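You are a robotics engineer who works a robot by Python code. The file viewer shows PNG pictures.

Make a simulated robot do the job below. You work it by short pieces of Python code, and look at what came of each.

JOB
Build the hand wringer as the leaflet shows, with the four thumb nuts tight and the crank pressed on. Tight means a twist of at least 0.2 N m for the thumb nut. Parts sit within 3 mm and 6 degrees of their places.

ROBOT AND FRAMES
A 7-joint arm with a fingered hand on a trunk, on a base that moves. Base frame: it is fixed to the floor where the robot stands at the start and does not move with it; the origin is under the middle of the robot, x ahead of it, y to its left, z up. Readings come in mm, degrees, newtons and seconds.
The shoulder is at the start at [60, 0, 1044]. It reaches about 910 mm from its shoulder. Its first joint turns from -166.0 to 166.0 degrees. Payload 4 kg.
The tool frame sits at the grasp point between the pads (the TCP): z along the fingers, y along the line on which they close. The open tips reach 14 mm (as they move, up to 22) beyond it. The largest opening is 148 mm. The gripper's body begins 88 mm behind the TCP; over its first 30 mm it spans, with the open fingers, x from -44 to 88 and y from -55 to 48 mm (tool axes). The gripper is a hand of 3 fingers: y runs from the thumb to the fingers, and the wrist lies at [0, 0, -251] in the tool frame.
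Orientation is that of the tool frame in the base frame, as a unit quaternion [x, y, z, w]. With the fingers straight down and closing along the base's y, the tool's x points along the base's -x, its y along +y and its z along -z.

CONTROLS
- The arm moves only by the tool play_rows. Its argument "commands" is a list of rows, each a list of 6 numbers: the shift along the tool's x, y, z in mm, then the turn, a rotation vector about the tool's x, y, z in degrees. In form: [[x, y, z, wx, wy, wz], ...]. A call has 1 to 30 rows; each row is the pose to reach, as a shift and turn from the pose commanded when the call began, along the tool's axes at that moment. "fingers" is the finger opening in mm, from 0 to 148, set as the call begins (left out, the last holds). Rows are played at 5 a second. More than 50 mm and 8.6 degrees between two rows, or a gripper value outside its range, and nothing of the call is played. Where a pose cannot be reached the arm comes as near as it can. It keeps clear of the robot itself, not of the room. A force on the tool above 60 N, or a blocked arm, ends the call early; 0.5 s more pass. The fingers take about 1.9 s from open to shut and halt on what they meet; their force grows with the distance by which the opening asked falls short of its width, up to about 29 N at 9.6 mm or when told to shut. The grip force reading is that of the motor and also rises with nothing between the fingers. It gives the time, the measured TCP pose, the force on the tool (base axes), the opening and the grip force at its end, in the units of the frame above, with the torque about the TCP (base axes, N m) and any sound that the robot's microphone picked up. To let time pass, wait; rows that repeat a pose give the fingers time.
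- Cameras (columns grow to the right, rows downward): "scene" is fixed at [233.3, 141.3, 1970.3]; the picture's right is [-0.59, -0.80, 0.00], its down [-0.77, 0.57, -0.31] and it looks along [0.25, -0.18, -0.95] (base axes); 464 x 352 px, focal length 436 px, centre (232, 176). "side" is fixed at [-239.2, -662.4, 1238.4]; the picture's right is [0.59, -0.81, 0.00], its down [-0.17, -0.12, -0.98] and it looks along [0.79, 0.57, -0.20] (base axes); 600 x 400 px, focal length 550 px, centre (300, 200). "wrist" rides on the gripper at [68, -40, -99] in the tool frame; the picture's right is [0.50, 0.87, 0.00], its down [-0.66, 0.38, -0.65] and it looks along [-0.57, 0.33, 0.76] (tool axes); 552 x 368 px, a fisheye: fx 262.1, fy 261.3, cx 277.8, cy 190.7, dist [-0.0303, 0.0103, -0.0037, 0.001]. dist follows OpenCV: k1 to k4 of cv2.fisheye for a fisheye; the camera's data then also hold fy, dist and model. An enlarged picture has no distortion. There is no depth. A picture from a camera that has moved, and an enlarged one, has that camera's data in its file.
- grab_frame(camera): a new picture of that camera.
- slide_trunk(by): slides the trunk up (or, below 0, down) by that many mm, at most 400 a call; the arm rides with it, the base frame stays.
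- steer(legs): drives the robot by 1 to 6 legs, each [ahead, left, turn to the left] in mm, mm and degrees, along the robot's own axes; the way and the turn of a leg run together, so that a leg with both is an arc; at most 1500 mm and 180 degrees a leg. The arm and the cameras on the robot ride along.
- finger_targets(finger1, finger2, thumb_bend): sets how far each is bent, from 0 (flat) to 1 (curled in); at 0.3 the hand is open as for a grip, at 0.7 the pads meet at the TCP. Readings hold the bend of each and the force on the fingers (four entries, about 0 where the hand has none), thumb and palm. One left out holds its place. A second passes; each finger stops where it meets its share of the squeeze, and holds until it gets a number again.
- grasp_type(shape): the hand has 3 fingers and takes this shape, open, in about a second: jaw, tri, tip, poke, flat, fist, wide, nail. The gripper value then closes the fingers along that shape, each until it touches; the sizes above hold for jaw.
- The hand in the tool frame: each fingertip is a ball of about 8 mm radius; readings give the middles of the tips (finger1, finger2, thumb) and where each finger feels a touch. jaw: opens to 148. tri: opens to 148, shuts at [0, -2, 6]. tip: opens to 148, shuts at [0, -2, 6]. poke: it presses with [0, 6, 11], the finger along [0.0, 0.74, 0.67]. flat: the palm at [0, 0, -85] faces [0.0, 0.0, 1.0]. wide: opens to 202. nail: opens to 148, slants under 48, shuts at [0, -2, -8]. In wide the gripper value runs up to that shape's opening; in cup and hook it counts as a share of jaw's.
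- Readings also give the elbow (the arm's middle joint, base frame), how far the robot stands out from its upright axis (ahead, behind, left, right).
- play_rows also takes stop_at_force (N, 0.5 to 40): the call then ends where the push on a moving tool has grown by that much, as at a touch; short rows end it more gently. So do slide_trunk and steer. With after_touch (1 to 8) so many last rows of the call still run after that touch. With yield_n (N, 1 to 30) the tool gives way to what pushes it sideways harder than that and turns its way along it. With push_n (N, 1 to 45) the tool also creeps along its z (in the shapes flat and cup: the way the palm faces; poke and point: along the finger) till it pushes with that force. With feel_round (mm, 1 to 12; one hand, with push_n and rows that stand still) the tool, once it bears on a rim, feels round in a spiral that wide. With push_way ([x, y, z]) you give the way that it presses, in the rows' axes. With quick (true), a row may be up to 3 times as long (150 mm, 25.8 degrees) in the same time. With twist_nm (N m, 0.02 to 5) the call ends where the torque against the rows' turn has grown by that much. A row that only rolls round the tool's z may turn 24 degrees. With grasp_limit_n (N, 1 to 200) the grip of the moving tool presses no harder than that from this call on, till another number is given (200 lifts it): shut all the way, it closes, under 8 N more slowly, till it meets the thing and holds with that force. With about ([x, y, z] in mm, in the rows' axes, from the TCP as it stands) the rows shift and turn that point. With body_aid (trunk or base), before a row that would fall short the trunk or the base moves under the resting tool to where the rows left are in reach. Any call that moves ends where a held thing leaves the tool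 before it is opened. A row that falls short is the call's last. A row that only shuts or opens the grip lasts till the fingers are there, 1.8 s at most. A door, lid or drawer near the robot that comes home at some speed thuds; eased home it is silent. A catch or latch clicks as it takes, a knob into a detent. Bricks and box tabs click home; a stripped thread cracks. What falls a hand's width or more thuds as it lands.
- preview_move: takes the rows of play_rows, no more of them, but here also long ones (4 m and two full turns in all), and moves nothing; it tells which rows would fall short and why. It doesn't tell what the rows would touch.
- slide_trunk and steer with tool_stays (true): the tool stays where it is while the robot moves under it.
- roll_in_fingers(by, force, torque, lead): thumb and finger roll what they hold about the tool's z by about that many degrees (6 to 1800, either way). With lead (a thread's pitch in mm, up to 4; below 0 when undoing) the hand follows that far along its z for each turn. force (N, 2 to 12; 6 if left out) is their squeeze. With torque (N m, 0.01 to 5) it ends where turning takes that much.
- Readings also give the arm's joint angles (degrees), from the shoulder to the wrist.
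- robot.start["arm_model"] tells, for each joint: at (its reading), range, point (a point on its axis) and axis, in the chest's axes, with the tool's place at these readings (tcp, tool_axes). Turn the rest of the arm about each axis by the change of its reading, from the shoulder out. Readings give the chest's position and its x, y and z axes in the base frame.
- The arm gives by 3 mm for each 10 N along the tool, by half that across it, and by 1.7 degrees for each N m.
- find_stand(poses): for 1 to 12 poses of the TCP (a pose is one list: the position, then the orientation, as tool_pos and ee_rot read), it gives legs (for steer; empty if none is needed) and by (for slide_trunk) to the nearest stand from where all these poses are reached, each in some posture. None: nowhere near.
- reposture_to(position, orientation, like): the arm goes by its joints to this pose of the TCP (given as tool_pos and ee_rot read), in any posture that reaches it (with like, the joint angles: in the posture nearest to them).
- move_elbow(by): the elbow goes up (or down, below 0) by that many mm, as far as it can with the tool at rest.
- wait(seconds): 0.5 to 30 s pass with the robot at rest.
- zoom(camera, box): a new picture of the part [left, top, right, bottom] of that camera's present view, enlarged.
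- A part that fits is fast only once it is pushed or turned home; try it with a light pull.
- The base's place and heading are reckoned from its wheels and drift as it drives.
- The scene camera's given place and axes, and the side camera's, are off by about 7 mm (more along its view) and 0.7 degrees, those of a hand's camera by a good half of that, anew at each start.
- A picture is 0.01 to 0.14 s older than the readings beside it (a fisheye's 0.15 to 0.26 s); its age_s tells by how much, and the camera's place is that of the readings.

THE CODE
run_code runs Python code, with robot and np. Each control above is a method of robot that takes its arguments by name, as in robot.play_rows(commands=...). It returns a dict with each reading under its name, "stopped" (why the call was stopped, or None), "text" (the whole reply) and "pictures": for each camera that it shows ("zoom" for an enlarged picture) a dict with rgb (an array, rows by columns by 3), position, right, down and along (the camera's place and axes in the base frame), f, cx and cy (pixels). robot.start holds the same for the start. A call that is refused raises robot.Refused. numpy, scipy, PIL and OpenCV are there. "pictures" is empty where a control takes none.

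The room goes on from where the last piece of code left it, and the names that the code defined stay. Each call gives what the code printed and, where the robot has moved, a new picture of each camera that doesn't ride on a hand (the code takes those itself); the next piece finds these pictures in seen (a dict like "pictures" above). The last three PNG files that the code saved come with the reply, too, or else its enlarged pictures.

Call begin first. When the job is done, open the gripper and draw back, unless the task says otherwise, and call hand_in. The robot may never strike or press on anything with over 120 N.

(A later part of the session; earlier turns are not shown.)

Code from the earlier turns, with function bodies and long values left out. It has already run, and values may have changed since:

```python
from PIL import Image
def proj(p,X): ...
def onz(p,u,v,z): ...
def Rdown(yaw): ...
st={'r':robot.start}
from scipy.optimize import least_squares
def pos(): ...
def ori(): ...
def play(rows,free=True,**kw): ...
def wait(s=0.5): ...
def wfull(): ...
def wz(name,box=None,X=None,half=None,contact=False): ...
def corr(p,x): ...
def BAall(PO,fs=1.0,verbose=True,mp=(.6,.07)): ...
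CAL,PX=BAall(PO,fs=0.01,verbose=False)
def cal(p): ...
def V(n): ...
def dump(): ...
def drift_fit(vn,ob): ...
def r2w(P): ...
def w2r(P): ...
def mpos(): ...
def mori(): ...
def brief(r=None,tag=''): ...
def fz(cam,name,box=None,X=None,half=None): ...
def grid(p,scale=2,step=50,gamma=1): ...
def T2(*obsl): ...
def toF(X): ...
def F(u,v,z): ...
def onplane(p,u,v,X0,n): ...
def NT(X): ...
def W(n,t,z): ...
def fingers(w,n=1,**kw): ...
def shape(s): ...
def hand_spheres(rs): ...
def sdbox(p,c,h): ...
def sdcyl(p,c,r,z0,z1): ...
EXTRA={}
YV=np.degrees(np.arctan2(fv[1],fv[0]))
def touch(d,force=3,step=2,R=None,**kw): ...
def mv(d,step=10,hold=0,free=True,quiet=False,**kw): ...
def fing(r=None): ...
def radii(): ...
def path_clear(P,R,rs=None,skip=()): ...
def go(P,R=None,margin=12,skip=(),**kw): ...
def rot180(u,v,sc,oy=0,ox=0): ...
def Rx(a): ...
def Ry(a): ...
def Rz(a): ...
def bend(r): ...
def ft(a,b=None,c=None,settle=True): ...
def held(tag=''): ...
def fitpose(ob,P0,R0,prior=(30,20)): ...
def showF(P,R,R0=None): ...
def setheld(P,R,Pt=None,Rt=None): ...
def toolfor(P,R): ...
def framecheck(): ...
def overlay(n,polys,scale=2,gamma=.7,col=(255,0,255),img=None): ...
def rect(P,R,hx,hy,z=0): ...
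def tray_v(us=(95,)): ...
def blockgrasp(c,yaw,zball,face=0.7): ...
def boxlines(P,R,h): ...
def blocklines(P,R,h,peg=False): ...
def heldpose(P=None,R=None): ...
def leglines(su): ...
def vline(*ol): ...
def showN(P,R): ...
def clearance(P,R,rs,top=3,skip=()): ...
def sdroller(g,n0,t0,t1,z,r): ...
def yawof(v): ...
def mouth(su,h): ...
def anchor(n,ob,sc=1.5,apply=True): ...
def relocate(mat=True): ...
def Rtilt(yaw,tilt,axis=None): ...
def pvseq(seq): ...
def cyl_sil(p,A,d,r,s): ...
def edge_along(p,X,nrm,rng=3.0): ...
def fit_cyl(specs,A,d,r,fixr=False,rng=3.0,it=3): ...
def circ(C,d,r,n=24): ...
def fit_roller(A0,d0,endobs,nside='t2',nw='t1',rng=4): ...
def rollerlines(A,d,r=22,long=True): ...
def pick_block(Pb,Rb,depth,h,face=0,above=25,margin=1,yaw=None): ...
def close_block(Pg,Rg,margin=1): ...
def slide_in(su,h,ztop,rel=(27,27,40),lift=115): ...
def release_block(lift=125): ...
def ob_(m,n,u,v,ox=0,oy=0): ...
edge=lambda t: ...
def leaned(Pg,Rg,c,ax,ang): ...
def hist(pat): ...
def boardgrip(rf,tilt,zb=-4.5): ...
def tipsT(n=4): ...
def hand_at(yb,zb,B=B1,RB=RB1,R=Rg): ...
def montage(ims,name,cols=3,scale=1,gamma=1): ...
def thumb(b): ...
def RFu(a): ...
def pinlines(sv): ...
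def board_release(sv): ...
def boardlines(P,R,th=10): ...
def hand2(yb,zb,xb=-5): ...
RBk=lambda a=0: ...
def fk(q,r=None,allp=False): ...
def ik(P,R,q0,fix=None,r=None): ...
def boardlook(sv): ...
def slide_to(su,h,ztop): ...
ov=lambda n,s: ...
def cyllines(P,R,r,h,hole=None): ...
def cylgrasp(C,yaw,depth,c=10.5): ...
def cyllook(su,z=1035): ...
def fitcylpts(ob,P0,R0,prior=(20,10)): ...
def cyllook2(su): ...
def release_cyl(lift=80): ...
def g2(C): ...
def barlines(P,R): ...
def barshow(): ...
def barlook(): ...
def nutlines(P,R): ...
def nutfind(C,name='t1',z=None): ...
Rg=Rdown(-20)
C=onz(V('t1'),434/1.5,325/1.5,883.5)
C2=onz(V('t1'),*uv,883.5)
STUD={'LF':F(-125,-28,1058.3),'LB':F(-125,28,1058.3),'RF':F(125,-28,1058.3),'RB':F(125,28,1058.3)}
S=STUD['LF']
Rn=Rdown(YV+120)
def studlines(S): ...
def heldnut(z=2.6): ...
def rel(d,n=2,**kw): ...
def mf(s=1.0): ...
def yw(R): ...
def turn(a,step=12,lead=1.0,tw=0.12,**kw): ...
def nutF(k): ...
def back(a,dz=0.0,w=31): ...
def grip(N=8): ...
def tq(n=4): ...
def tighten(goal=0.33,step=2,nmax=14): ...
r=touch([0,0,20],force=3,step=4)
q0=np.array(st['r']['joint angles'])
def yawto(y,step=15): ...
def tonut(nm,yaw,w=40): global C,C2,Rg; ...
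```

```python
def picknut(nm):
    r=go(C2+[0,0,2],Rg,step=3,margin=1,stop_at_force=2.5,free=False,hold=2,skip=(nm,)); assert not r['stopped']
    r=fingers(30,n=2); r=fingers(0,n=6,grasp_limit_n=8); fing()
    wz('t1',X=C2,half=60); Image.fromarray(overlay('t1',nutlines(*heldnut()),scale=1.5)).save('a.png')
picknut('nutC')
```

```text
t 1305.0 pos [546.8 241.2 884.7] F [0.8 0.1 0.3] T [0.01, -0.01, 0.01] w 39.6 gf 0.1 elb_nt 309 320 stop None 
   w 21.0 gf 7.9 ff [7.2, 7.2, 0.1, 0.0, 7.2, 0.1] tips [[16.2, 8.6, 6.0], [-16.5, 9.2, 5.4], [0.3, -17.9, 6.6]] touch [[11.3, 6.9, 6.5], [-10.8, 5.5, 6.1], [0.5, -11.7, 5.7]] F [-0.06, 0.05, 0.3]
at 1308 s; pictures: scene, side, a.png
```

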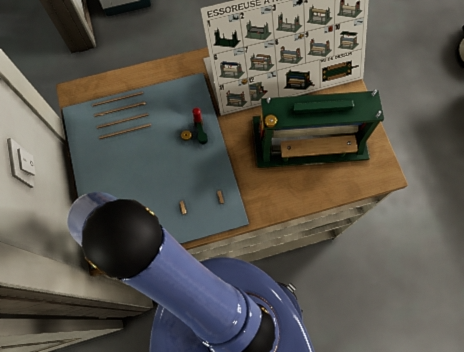

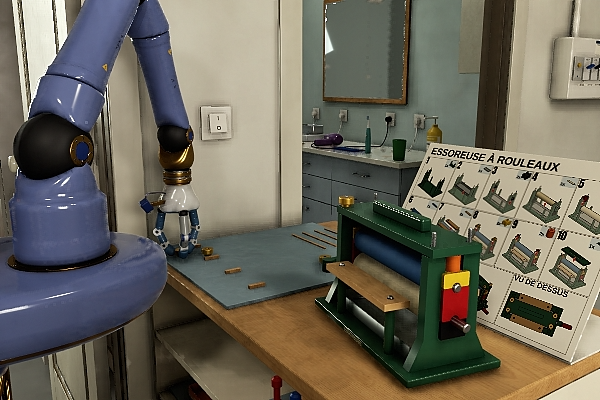

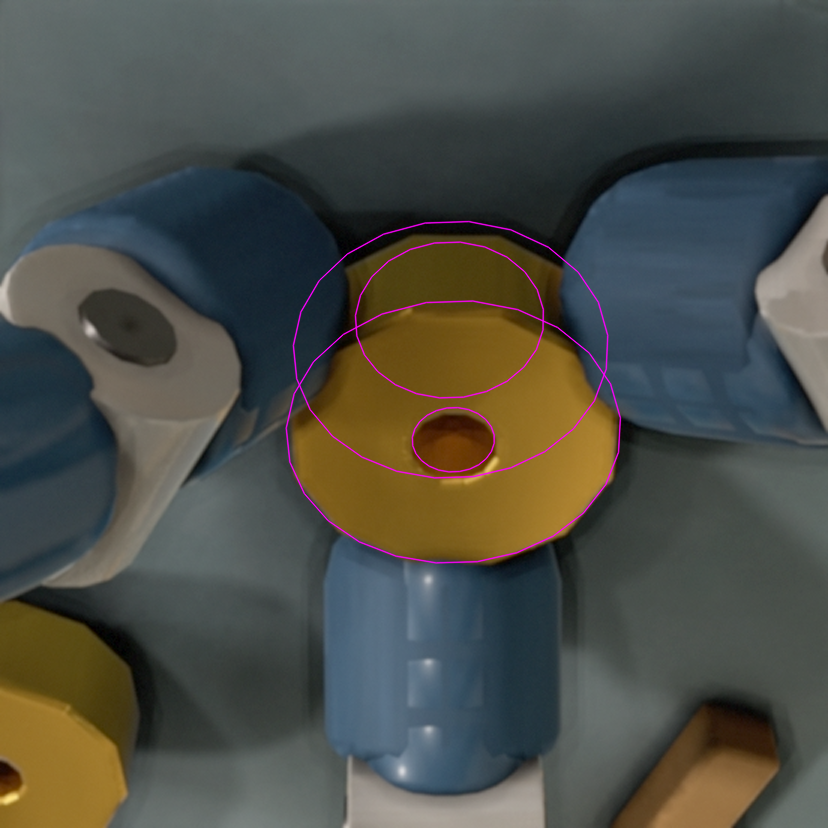

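```python
def lift(nm):
    EXTRA.pop(nm,None)
    go(pos()+[0,0,24],step=8,margin=0,free=False,quiet=True); fing(); assert min(np.array(st['r']['finger forces'])[[0,1,4]])>2
    go(np.r_[pos()[:2],1105],step=30,margin=5,quiet=True)
def tostud(k,yaw):
    global S,Rn
    S=STUD[k]; Rn=Rdown(yaw)
    go(np.r_[S[:2],1105],Rn,step=25,astep=8,quiet=True); go(S+[0,0,43],Rn,step=3,hold=4); wait(); fing(); print(st['r']['joint angles'])
    lookstud()
def lookstud():
    wz('t1',X=pos()+[0,0,-25],half=55); fz('side','d1',X=S+[0,0,20],half=36)
    L=nutlines(*heldnut())+sum([studlines(s) for s in STUD.values()],[])
    Image.fromarray(overlay('t1',L,scale=1.5)).save('a.png'); Image.fromarray(overlay('d1',L,scale=1.5)).save('b.png')
lift('nutC'); go(W(470,150,1105),step=35,quiet=True); tostud('RB',YV+100)
```

```text
w 21.0 gf 8.1 ff [7.2, 7.2, 0.0, 0.1, 7.2, 0.0] tips [[16.2, 8.6, 6.0], [-16.5, 9.2, 5.4], [0.3, -17.9, 6.6]] touch [[11.8, 7.3, 4.6], [-10.9, 5.9, 6.0], [-0.1, -12.3, 5.8]] F [0.0, -1.0, -0.4]
 t 1317.7 pos [ 453.1 -429.2 1100.9] F [-0.5  0.2 -1.1] T [0.0, 0.02, -0.02] w 21.8 gf 7.7 elb_nt 376 13 stop None 
   w 21.8 gf 8.0 ff [6.7, 6.6, 0.1, 0.0, 7.1, 0.0] tips [[15.3, 10.5, 4.8], [-16.0, 8.9, 6.4], [-0.3, -16.6, 5.5]] touch [[11.2, 7.2, 5.1], [-10.7, 5.9, 5.7], [-0.1, -11.9, 4.7]] F [-0.29, -0.17, -0.51]
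[36.9, 54.0, -28.0, 38.9, 22.2, 90.6, -142.4]
at 1318 s; pictures: scene, side, a.png, b.png
```

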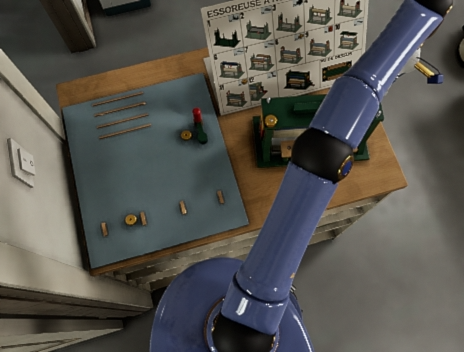

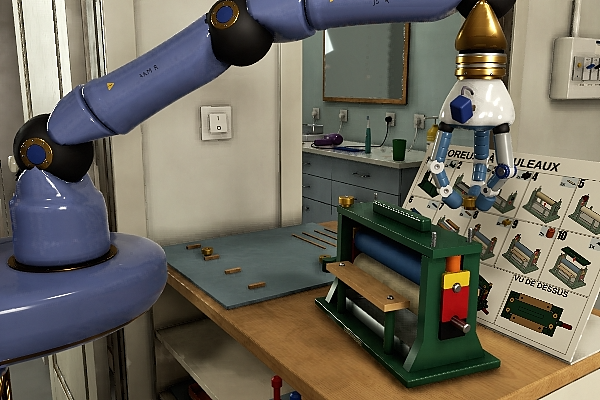

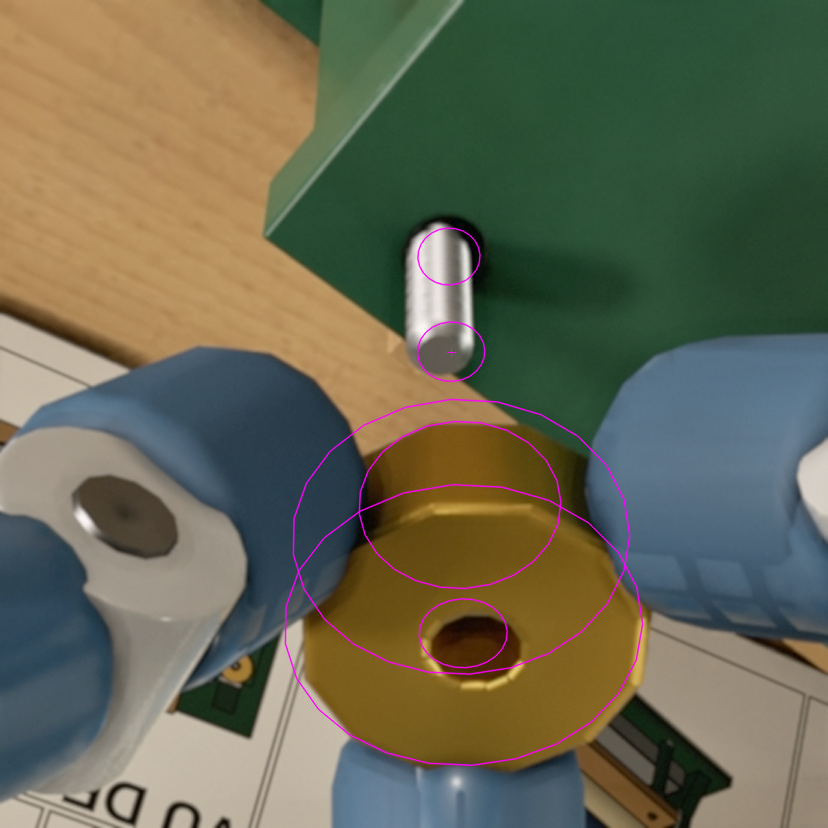

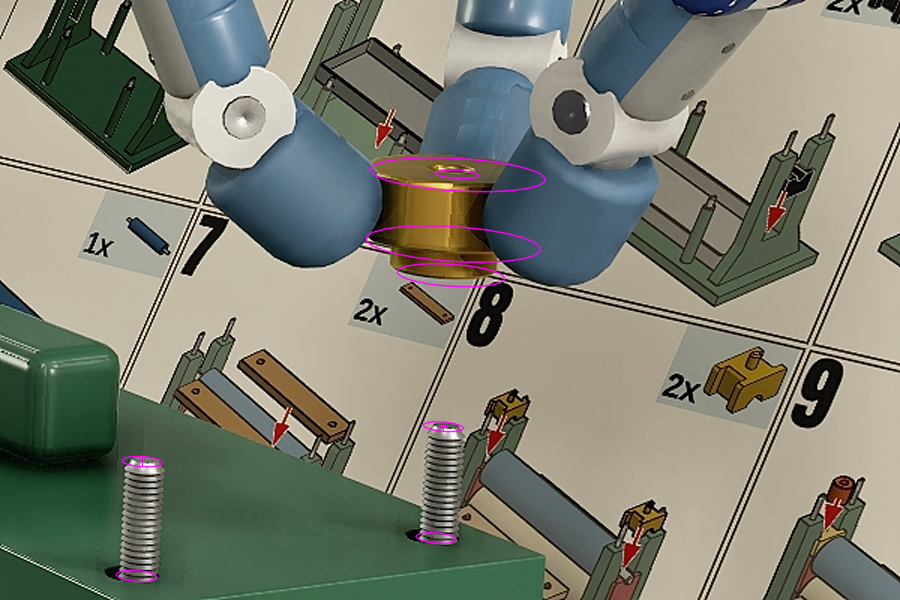

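```python
def off(obs,sc=1.5):
    """obs: (view, model point, u, v) -> common shift of the model points"""
    f=lambda d: np.concatenate([(proj(V(n),np.array(X)+d)[0]-np.array([u,v])/sc)*((X-V(n)['position'])@V(n)['along'])/V(n)['f'] for n,X,u,v in obs])
    s=least_squares(f,np.zeros(3)); print('   off',s.x.round(2),'res',s.fun.round(2)); return s.x
Pn,_=heldnut()
dn=off([('t1',Pn,473.5,651.5),('d1',Pn-[0,0,16],444.5,267.5)])
ds=off([('t1',S,440,354),('d1',S,445,428)])
d=(S+ds)-(Pn+dn); d[2]=0; print(d)
rel(d+[0,0,-3],4); wait(); lookstud()
```

```text
off [0.7 1.1 1. ] res [ 0.2 -0.1  0.2 -0. ]
   off [ 0.3 -0.6 -0.2] res [ 0.4 -0.1  0.4 -0. ]
[-0.4 -2.   0. ]
at 1320 s; pictures: scene, side, a.png, b.png
```

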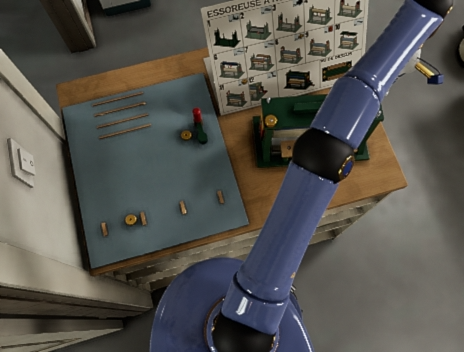

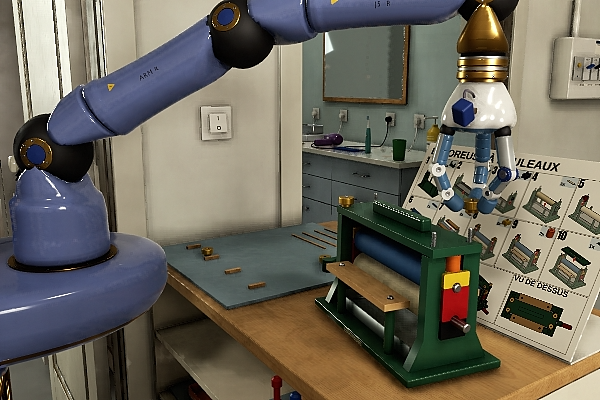

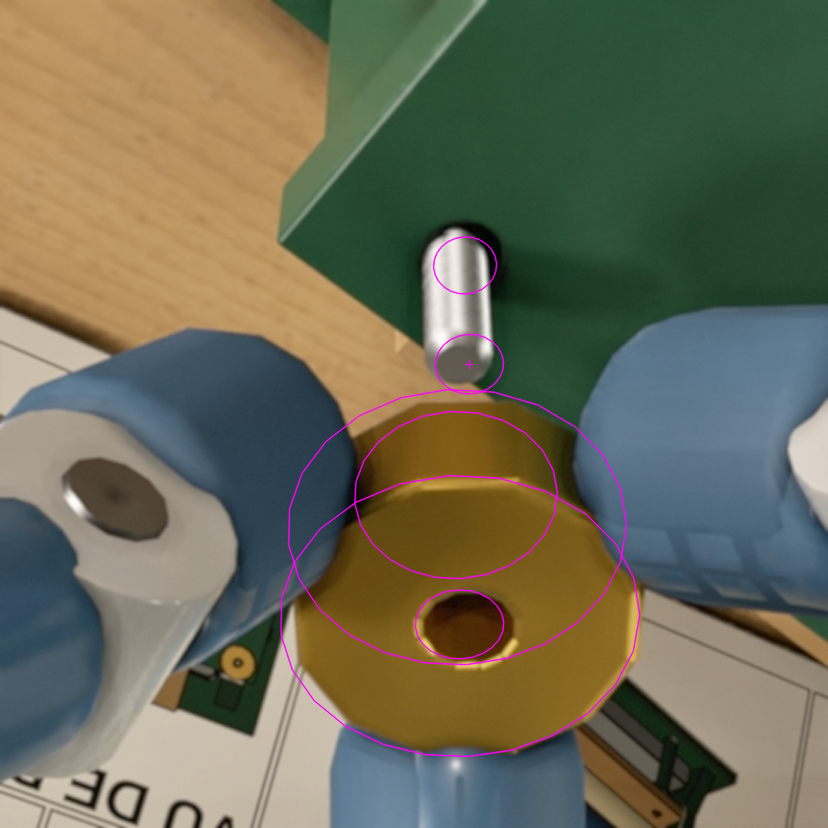

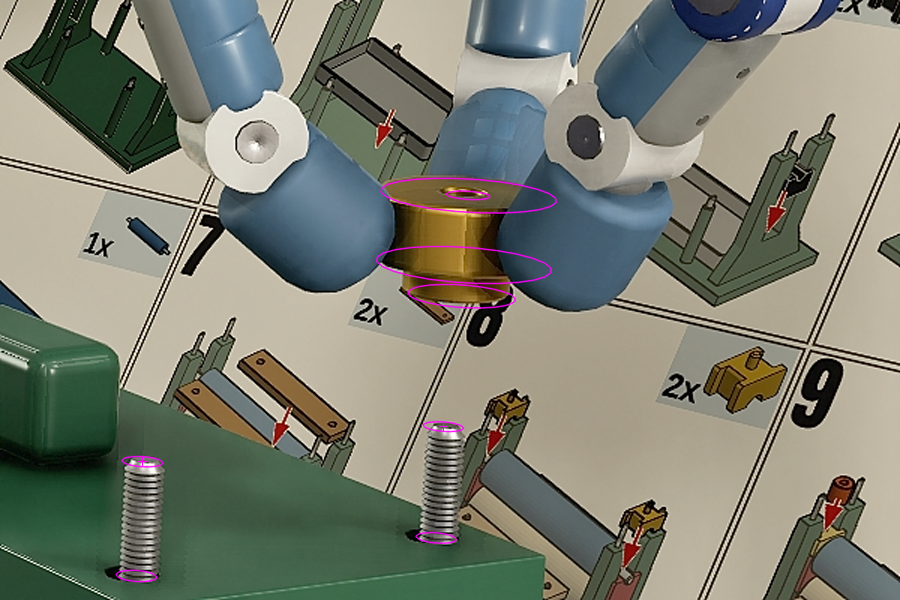

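```python
r=touch([-.15,.2,-19],force=2.5,step=2); wait()
fz('side','d1',X=S+[0,0,0],half=24); Image.fromarray(overlay('d1',[],scale=1.5)).save('b.png')
wz('t1',X=pos()+[0,0,-15],half=55); Image.fromarray(overlay('t1',[],scale=1.5)).save('a.png')
```

```text
t 1322.0 pos [ 453.1 -432.1 1077.1] F [-0.6  0.   0. ] T [0.03, 0.01, 0.0] w 22.9 gf 8.0 elb_nt 380 17 stop None
at 1323 s; pictures: scene, side, b.png, a.png
```

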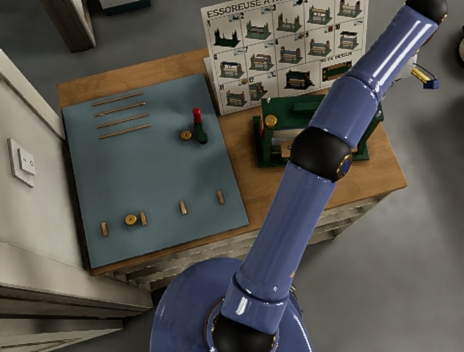

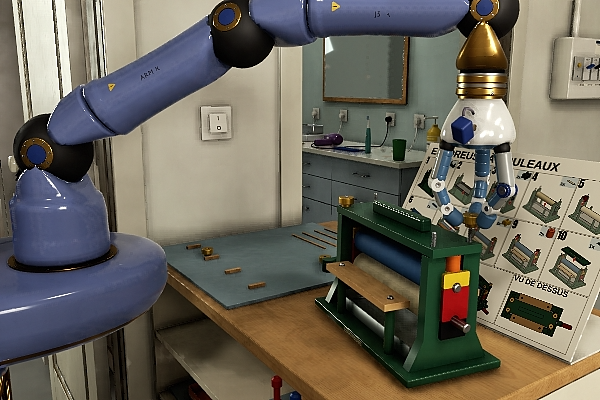

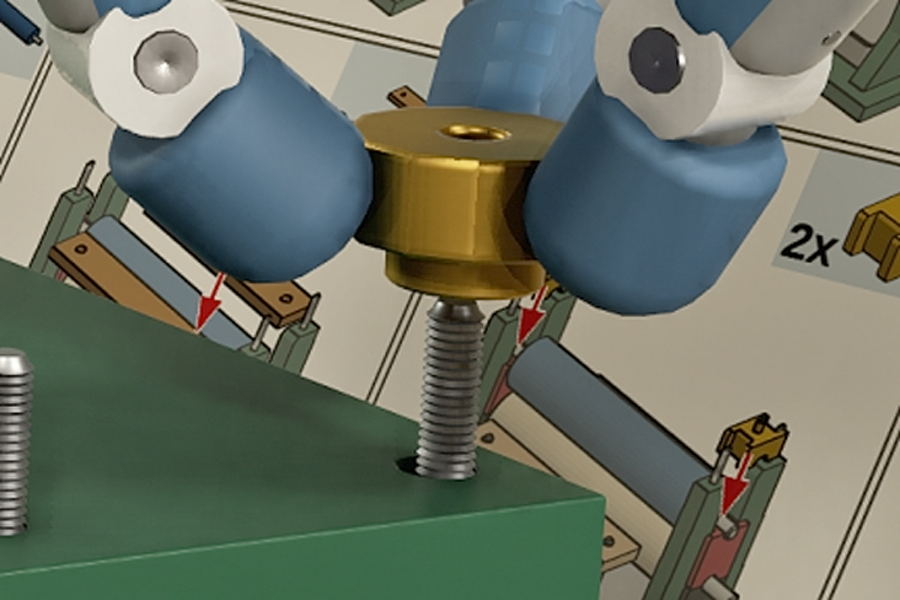

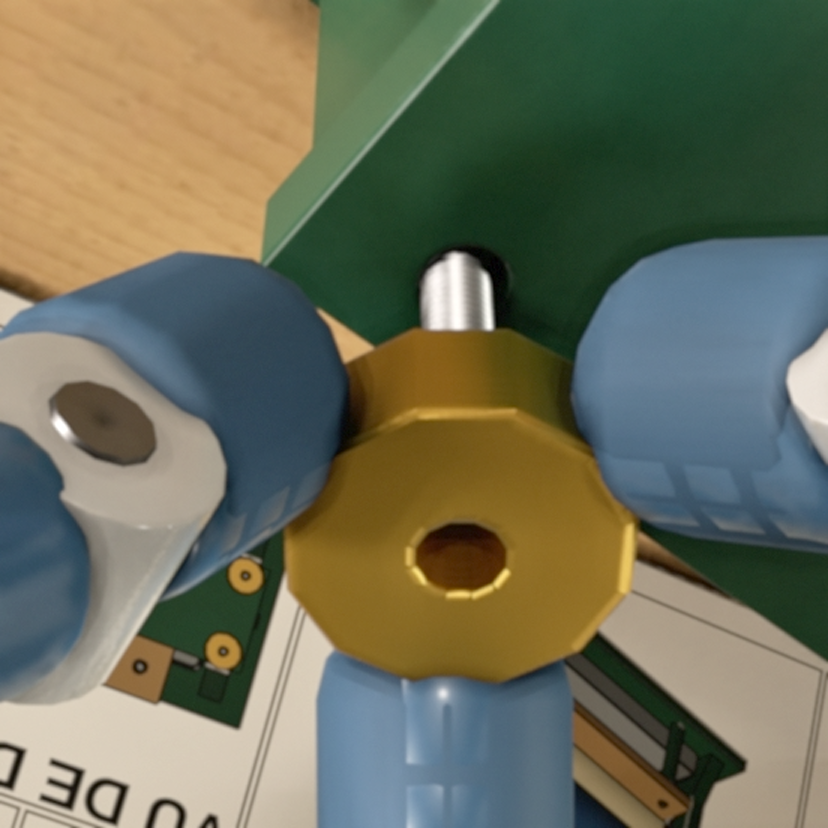

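```python
def slideon(maxd=22):
    z0=mpos()[2]
    for k in range(8):
        left=mpos()[2]-1059.5
        if left<0.3: break
        r=touch([0,0,-min(left,12)],force=2.2,step=0.6); Fm=mf(); print('   F',Fm)
        if r['stopped']:
            if np.hypot(*Fm[:2])>0.9: rel(np.r_[np.clip(Fm[:2]*.5,-1,1),0],3); Fm=mf(); print('   recentred F',Fm)
            if mpos()[2]<1063.5 or Fm[2]>1.2: break
    fing()
    fz('side','d1',X=S+[0,0,-6],half=24); Image.fromarray(overlay('d1',[],scale=1.5)).save('b.png')
    wz('t1',X=pos()+[0,0,-10],half=55); Image.fromarray(overlay('t1',nutlines(*heldnut()),scale=1.5)).save('a.png')
rel([.2,.7,0],3); slideon()
```

```text
t 1327.5 pos [ 453.4 -430.3 1066.4] F [ 0.   0.4 -0.9] T [0.01, -0.02, 0.01] w 22.8 gf 7.8 elb_nt 379 17 stop None 
   F [ 0.   0.6 -0.7]
 t 1331.8 pos [ 453.2 -432.3 1060.1] F [0.1 1.2 0.9] T [0.0, 0.01, 0.02] w 22.9 gf 7.7 elb_nt 382 20 stop stopped in row 12: the force on the tool changed by as much as was asked; the commanded pose now lies on the row's line, as far along as the tool got {'stopped in row 12': "the force on the tool changed by as much as was asked; the commanded pose now lies on the row's line, as far along as the tool got"}
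   F [0.  1.3 0.6]
   recentred F [-0.3  1.  -1.4]
   w 22.8 gf 8.2 ff [7.6, 6.9, 0.0, 0.0, 6.7, 0.0] tips [[15.6, 8.3, 4.6], [-16.5, 9.1, 4.6], [0.7, -17.7, 4.7]] touch [[11.1, 6.4, 5.4], [-11.4, 5.3, 5.1], [0.2, -11.9, 5.1]] F [-0.33, 1.03, -1.41]
at 1334 s; pictures: scene, side, b.png, a.png
```

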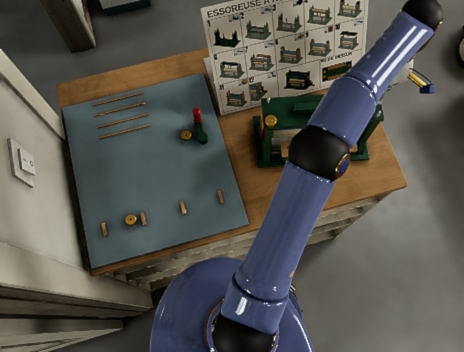

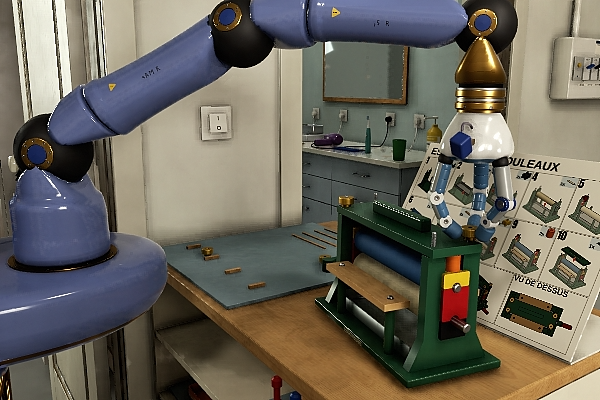

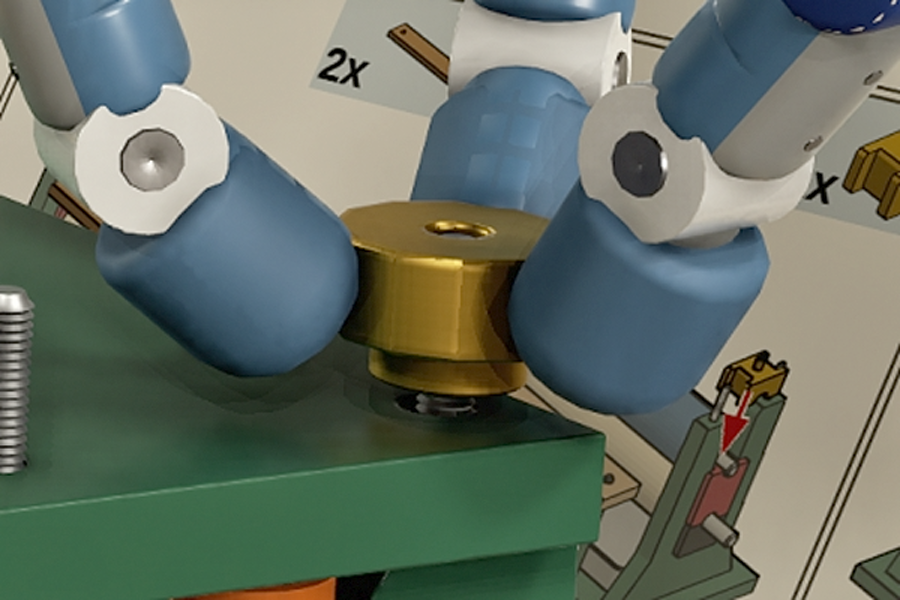

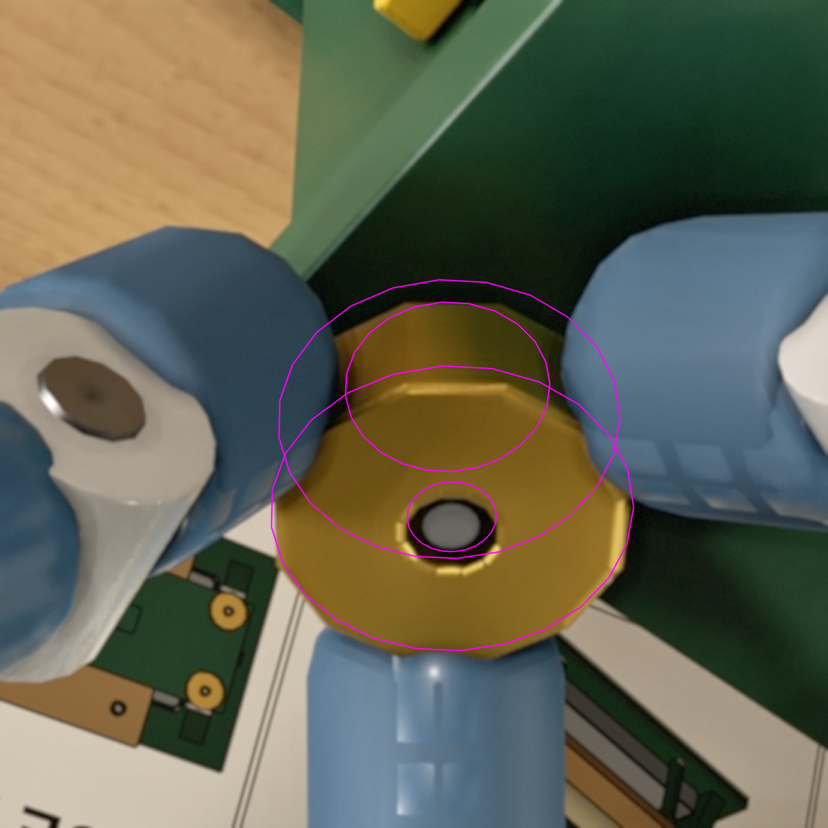

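```python
rel([0,.4,0],2)
tot=0
def stroke(n=2,ang=120,step=10,tw=0.09):
    global tot
    a=0
    for k in range(n):
        y0=yw(mori()); r=turn(ang,step=step,tw=tw); d=(y0-yw(mori())+30)%360-30; a+=d; tot+=d
        if r['stopped'] or np.linalg.norm(r['contact_force'])>6: return a,True
    return a,False
def looknut():
    fz('side','d1',X=S+[0,0,-6],half=24); Image.fromarray(overlay('d1',[],scale=1.5)).save('b.png')
    wz('t1',X=pos()+[0,0,-10],half=55); Image.fromarray(overlay('t1',nutlines(*heldnut()),scale=1.5)).save('a.png')
a,stop=stroke(4,60); print(st['r']['joint angles'],st['r']['elbow'])
if not stop: back(240,dz=-0.8)
brief(); looknut()
```

```text
turn 60 yaw -22.4 -> -82.1 j7 -85.9 p [ 453.7 -431.8 1059.9] F [-1.1, 0.7, 0.0] T [-0.05, 0.04, 0.03] ff [7.1, 6.8, 0.1, 0.1, 7.4] stop None 
turn 60 yaw -82.1 -> -142.1 j7 -28.9 p [ 453.7 -432.  1060.1] F [-0.7, -1.2, -0.3] T [0.03, 0.04, 0.0] ff [6.7, 6.6, 0.0, 0.0, 7.4] stop None 
turn 60 yaw -142.1 -> 157.6 j7 28.9 p [ 454.3 -429.9 1059.7] F [1.1, -1.4, 1.0] T [-0.03, 0.0, 0.04] ff [7.1, 6.6, 0.0, 0.0, 6.7] stop None 
turn 60 yaw 157.6 -> 97.7 j7 86.6 p [ 454.4 -430.2 1059.6] F [1.1, -1.0, 1.3] T [-0.02, -0.03, 0.04] ff [6.8, 6.9, 0.1, 0.0, 7.1] stop None 
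[26.1, 62.5, -61.0, 46.1, 51.1, 90.8, 86.6] [403.4, -108.0, 1286.2]
 t 1346.5 pos [ 454.1 -429.9 1059.7] F [ 0.3  0.3 -0.4] T [0.01, -0.01, 0.0] w 29.9 gf 0.1 elb_nt 379 19 stop None
at 1347 s; pictures: scene, side, b.png, a.png
```

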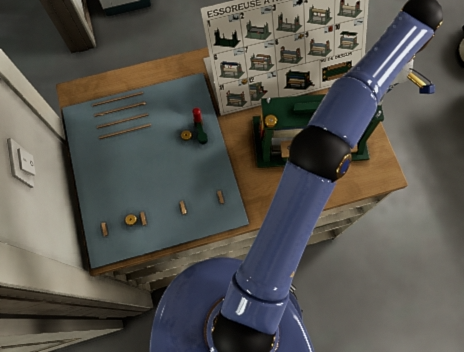

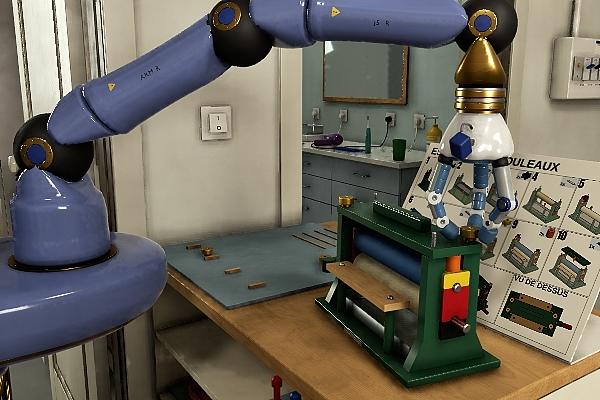

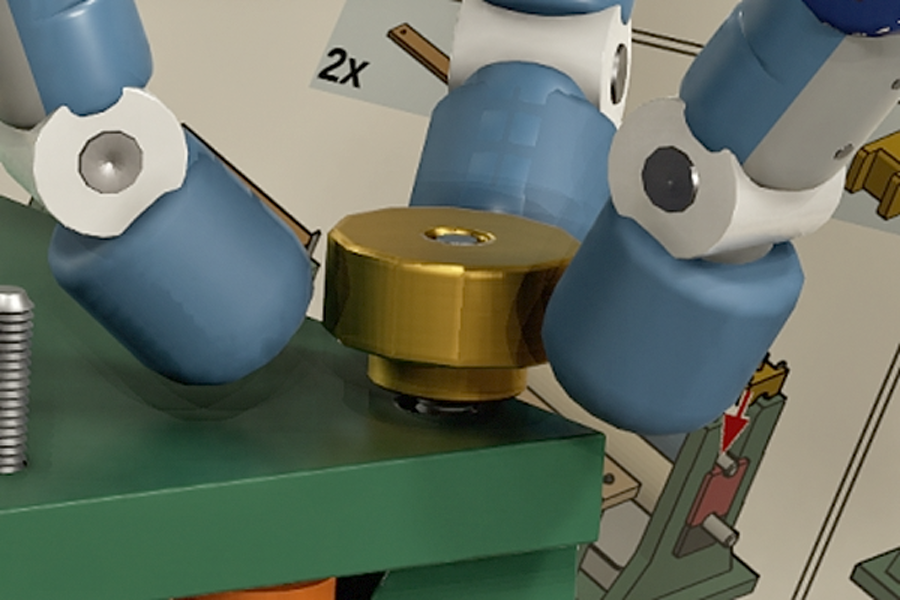

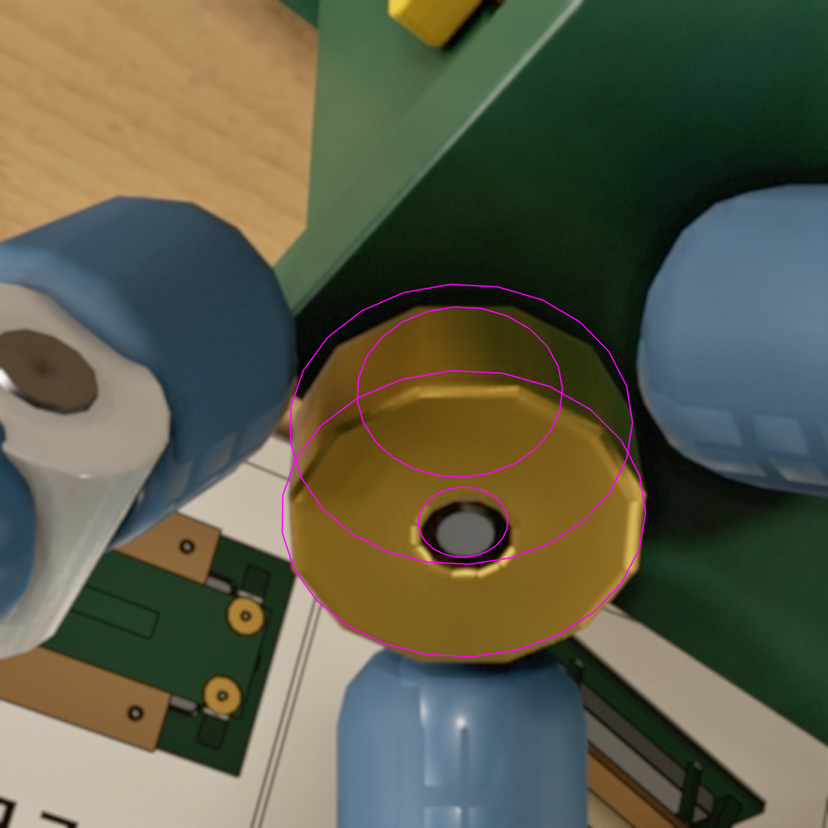

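```python
for s_ in range(3):
    grip(8); a,stop=stroke(2,120,step=10)
    if stop: break
    back(240,dz=-0.55)
print('total',tot,a,stop); brief(); looknut()
```

```text
grip 21.5 [5.8, 4.5, 0.1, 0.0, 5.7] F [-0.04, 0.2, 0.0] touch z [6.0, 5.2, 5.1]
turn 120 yaw -22.3 -> -142.0 j7 -29.1 p [ 453.5 -430.2 1059.4] F [1.0, -1.7, -0.2] T [-0.02, -0.03, 0.0] ff [5.5, 4.9, 0.0, 0.0, 4.3] stop None 
turn 120 yaw -142.0 -> 98.0 j7 86.2 p [ 453.3 -430.7 1059.2] F [-0.9, -1.2, 0.2] T [-0.02, -0.02, -0.01] ff [6.2, 4.6, 0.0, 0.1, 4.8] stop None 
 grip 21.1 [7.2, 7.2, 0.1, 0.0, 6.9] F [-0.15, -0.08, 0.29] touch z [6.3, 6.0, 5.4]
turn 120 yaw -22.0 -> -141.9 j7 -29.5 p [ 453.1 -430.4 1059.9] F [-2.3, -1.4, -0.8] T [-0.02, 0.05, 0.0] ff [6.1, 7.6, 0.0, 0.0, 7.0] stop None 
turn 120 yaw -141.9 -> 98.0 j7 86.2 p [ 453.3 -430.7 1059.8] F [0.0, -0.4, -0.6] T [-0.01, 0.01, 0.05] ff [6.7, 7.3, 0.0, 0.0, 7.3] stop None 
 grip 20.3 [5.8, 6.1, 0.1, 0.0, 5.7] F [-0.13, 0.12, 0.14] touch z [5.8, 5.7, 6.5]
turn 120 yaw -22.3 -> -142.6 j7 -28.7 p [ 452.6 -429.7 1059.6] F [0.8, -2.6, 0.7] T [-0.04, -0.02, 0.02] ff [7.6, 8.5, 0.0, 0.0, 6.7] stop None 
turn 120 yaw -142.6 -> 97.9 j7 86.4 p [ 452.6 -429.6 1059.6] F [-2.4, -2.9, -0.4] T [-0.02, 0.03, 0.01] ff [8.7, 7.5, 0.0, 0.1, 6.2] stop None 
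total 959.3488561908322 239.82554873432375 False
 t 1385.0 pos [ 453.1 -431.4 1062.7] F [-0.3  0.4 -0.1] T [-0.01, -0.03, 0.01] w 31.8 gf 0.1 elb_nt 378 18 stop None
at 1385 s; pictures: scene, side, b.png, a.png
```

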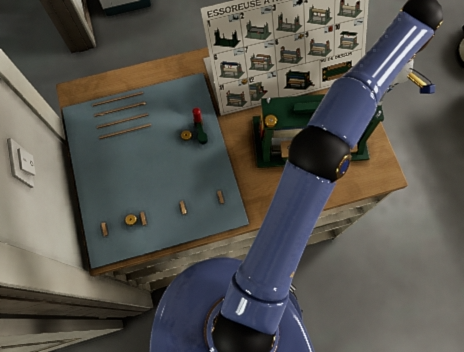

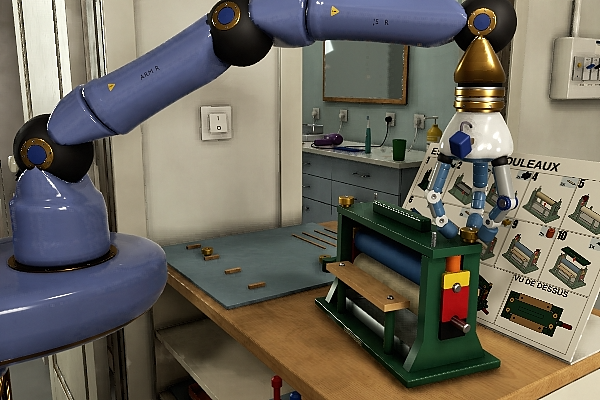

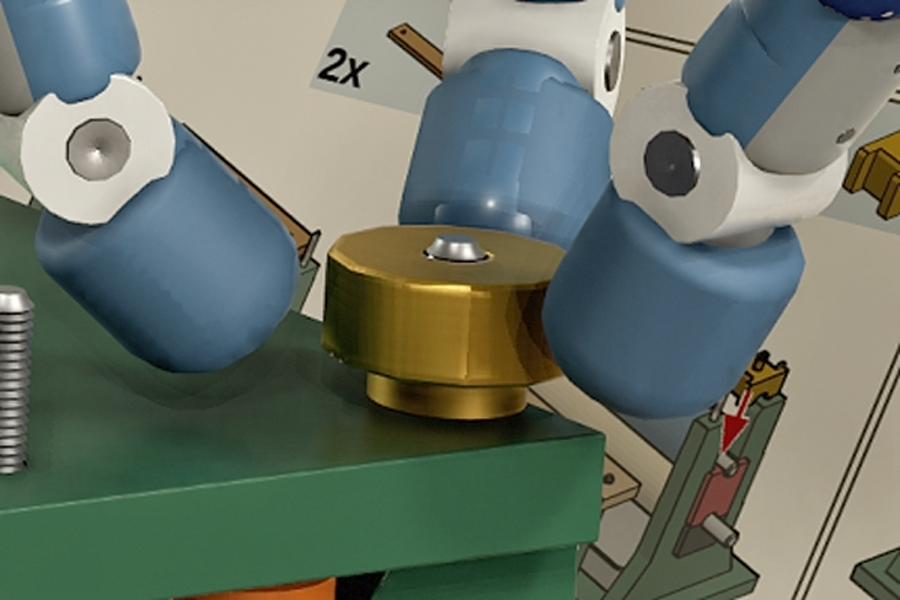

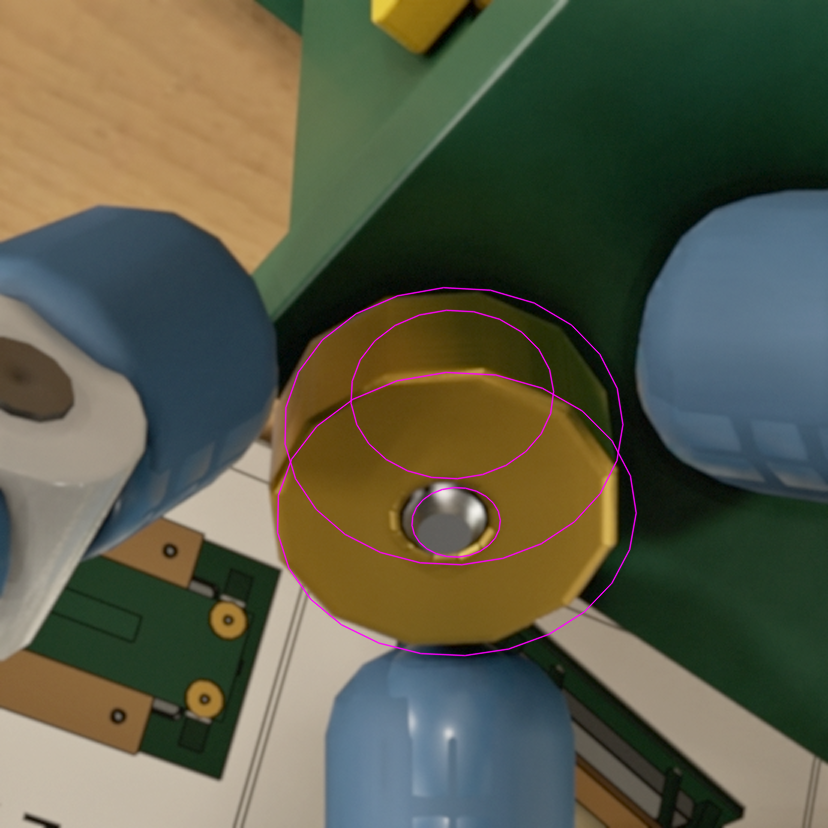

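```python
rel([-.6,-1.0,-1.6],3); grip(8)
a,stop=stroke(4,60,step=5,tw=0.1); print(a,tot,stop,tq(3))
looknut()
```

```text
grip 20.7 [7.2, 7.1, 0.0, 0.0, 6.6] F [-0.15, 0.17, 0.13] touch z [5.7, 6.7, 5.8]
turn 60 yaw -22.0 -> -82.1 j7 -86.9 p [ 451.7 -432.9 1059.2] F [-0.2, 0.4, -0.2] T [-0.06, -0.02, 0.03] ff [8.0, 6.7, 0.1, 0.0, 6.9] stop None 
turn 60 yaw -82.1 -> -141.9 j7 -29.8 p [ 452.3 -430.8 1057.9] F [-1.0, 2.5, -0.4] T [0.03, 0.02, 0.02] ff [6.6, 6.5, 0.0, 0.0, 8.1] stop None 
turn 60 yaw -141.9 -> 158.4 j7 28.1 p [ 452.4 -430.8 1059. ] F [0.6, 2.6, -0.4] T [0.02, 0.04, 0.09] ff [7.3, 7.0, 0.0, 0.0, 8.9] stop None 
turn 60 yaw 158.4 -> 98.3 j7 85.9 p [ 452.8 -431.2 1058.6] F [4.2, 1.6, -0.1] T [0.01, -0.03, 0.2] ff [6.6, 6.6, 0.1, 0.2, 9.9] stop None 
239.66216838612257 1199.0110245769547 False (0.21, array([3.2, 1.8, 0.4]))
at 1401 s; pictures: scene, side, b.png, a.png
```

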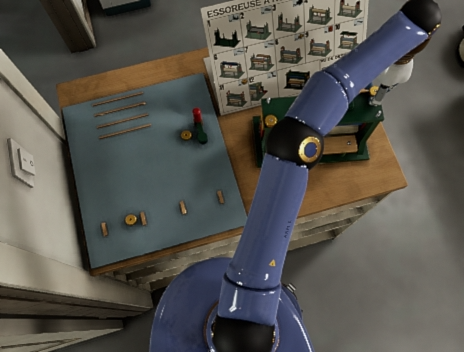

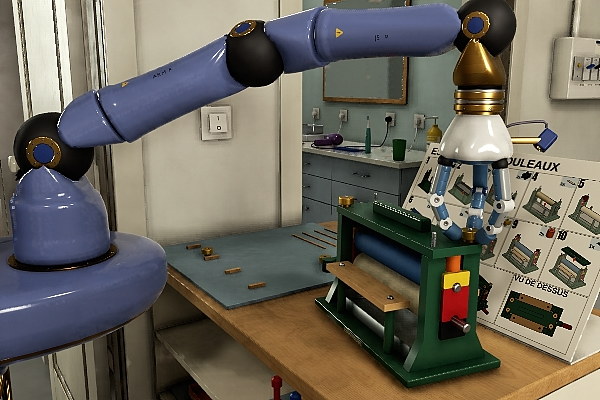

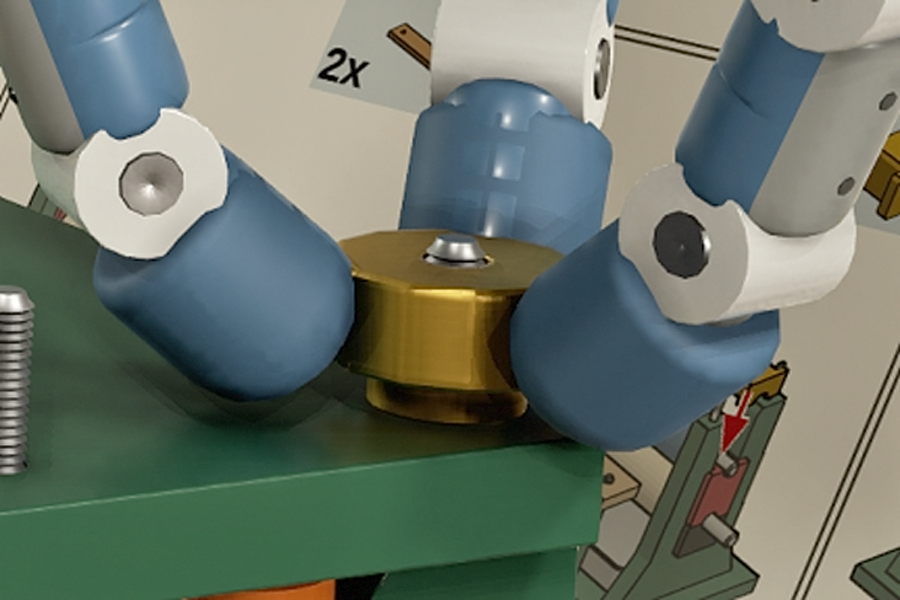

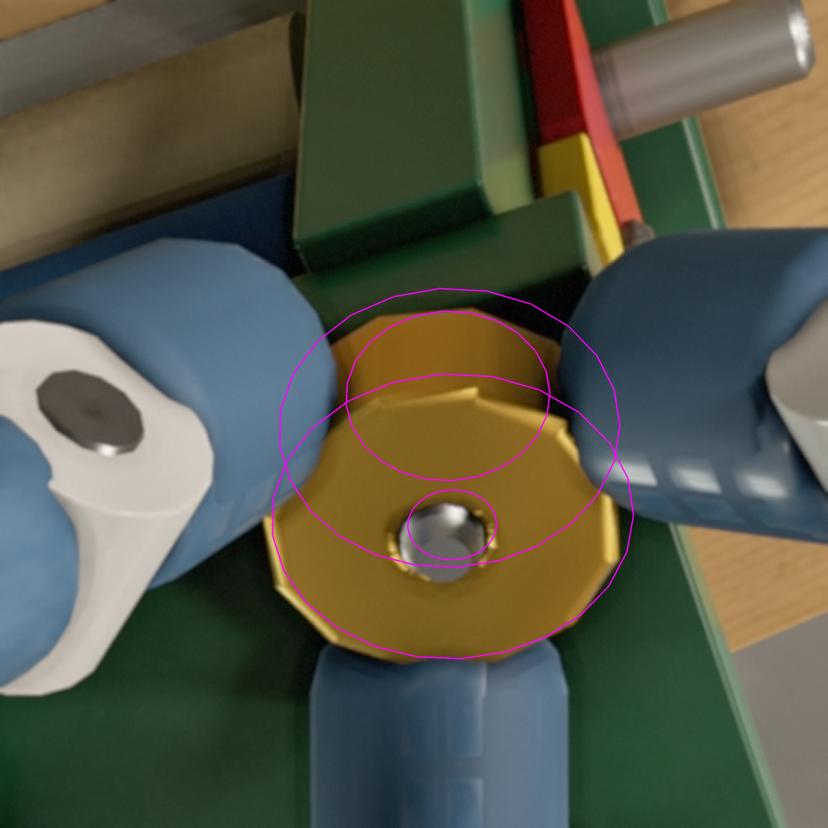

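```python
rel([.8,.4,0],2); r=fingers(0,n=4,grasp_limit_n=16); fing(); print(tq(3))
tighten(0.325,4,10); looknut()
```

```text
w 21.6 gf 15.9 ff [13.6, 13.8, 0.0, 0.1, 15.7, 0.0] tips [[15.6, 9.2, 4.4], [-16.2, 8.5, 5.0], [0.5, -16.7, 5.5]] touch [[11.0, 6.9, 5.1], [-12.0, 6.1, 5.0], [-0.6, -11.7, 5.0]] F [0.95, 1.09, -0.11]
(0.19333333333333336, array([ 0.5,  0.7, -0.1]))
0 yaw 94.2 Tz 0.2 F [-0.5  0.9  0.3] ff [13.4, 14.4, 0.1, 0.0, 16.1] None []
1 yaw 90.3 Tz 0.213 F [-0.3  0.4  0.8] ff [13.7, 14.5, 0.0, 0.0, 16.5] None []
2 yaw 86.4 Tz 0.243 F [-0.1  0.3  2.5] ff [14.2, 14.7, 0.0, 0.1, 17.0] None []
3 yaw 82.3 Tz 0.24 F [-0.3  0.3  2.8] ff [14.4, 15.1, 0.0, 0.0, 17.1] None []
4 yaw 78.5 Tz 0.247 F [-0.4 -0.2  2.8] ff [14.9, 15.3, 0.1, 0.1, 16.9] None []
5 yaw 74.6 Tz 0.277 F [0.9 2.5 1. ] ff [13.7, 16.2, 0.0, 0.1, 17.1] None []
6 yaw 70.5 Tz 0.277 F [-1.9  3.1  0. ] ff [14.5, 17.0, 0.0, 0.0, 15.3] None []
7 yaw 66.3 Tz 0.31 F [-0.4  0.7  0.2] ff [14.9, 15.4, 0.0, 0.1, 17.1] None []
8 yaw 62.6 Tz 0.293 F [1.1 2.6 0.4] ff [15.1, 14.9, 0.0, 0.1, 16.9] None []
9 yaw 58.1 Tz 0.02 F [ 9.3 -1.3  1. ] ff [19.0, 18.1, 0.1, 0.0, 10.0] None []
at 1426 s; pictures: scene, side, b.png, a.png
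```

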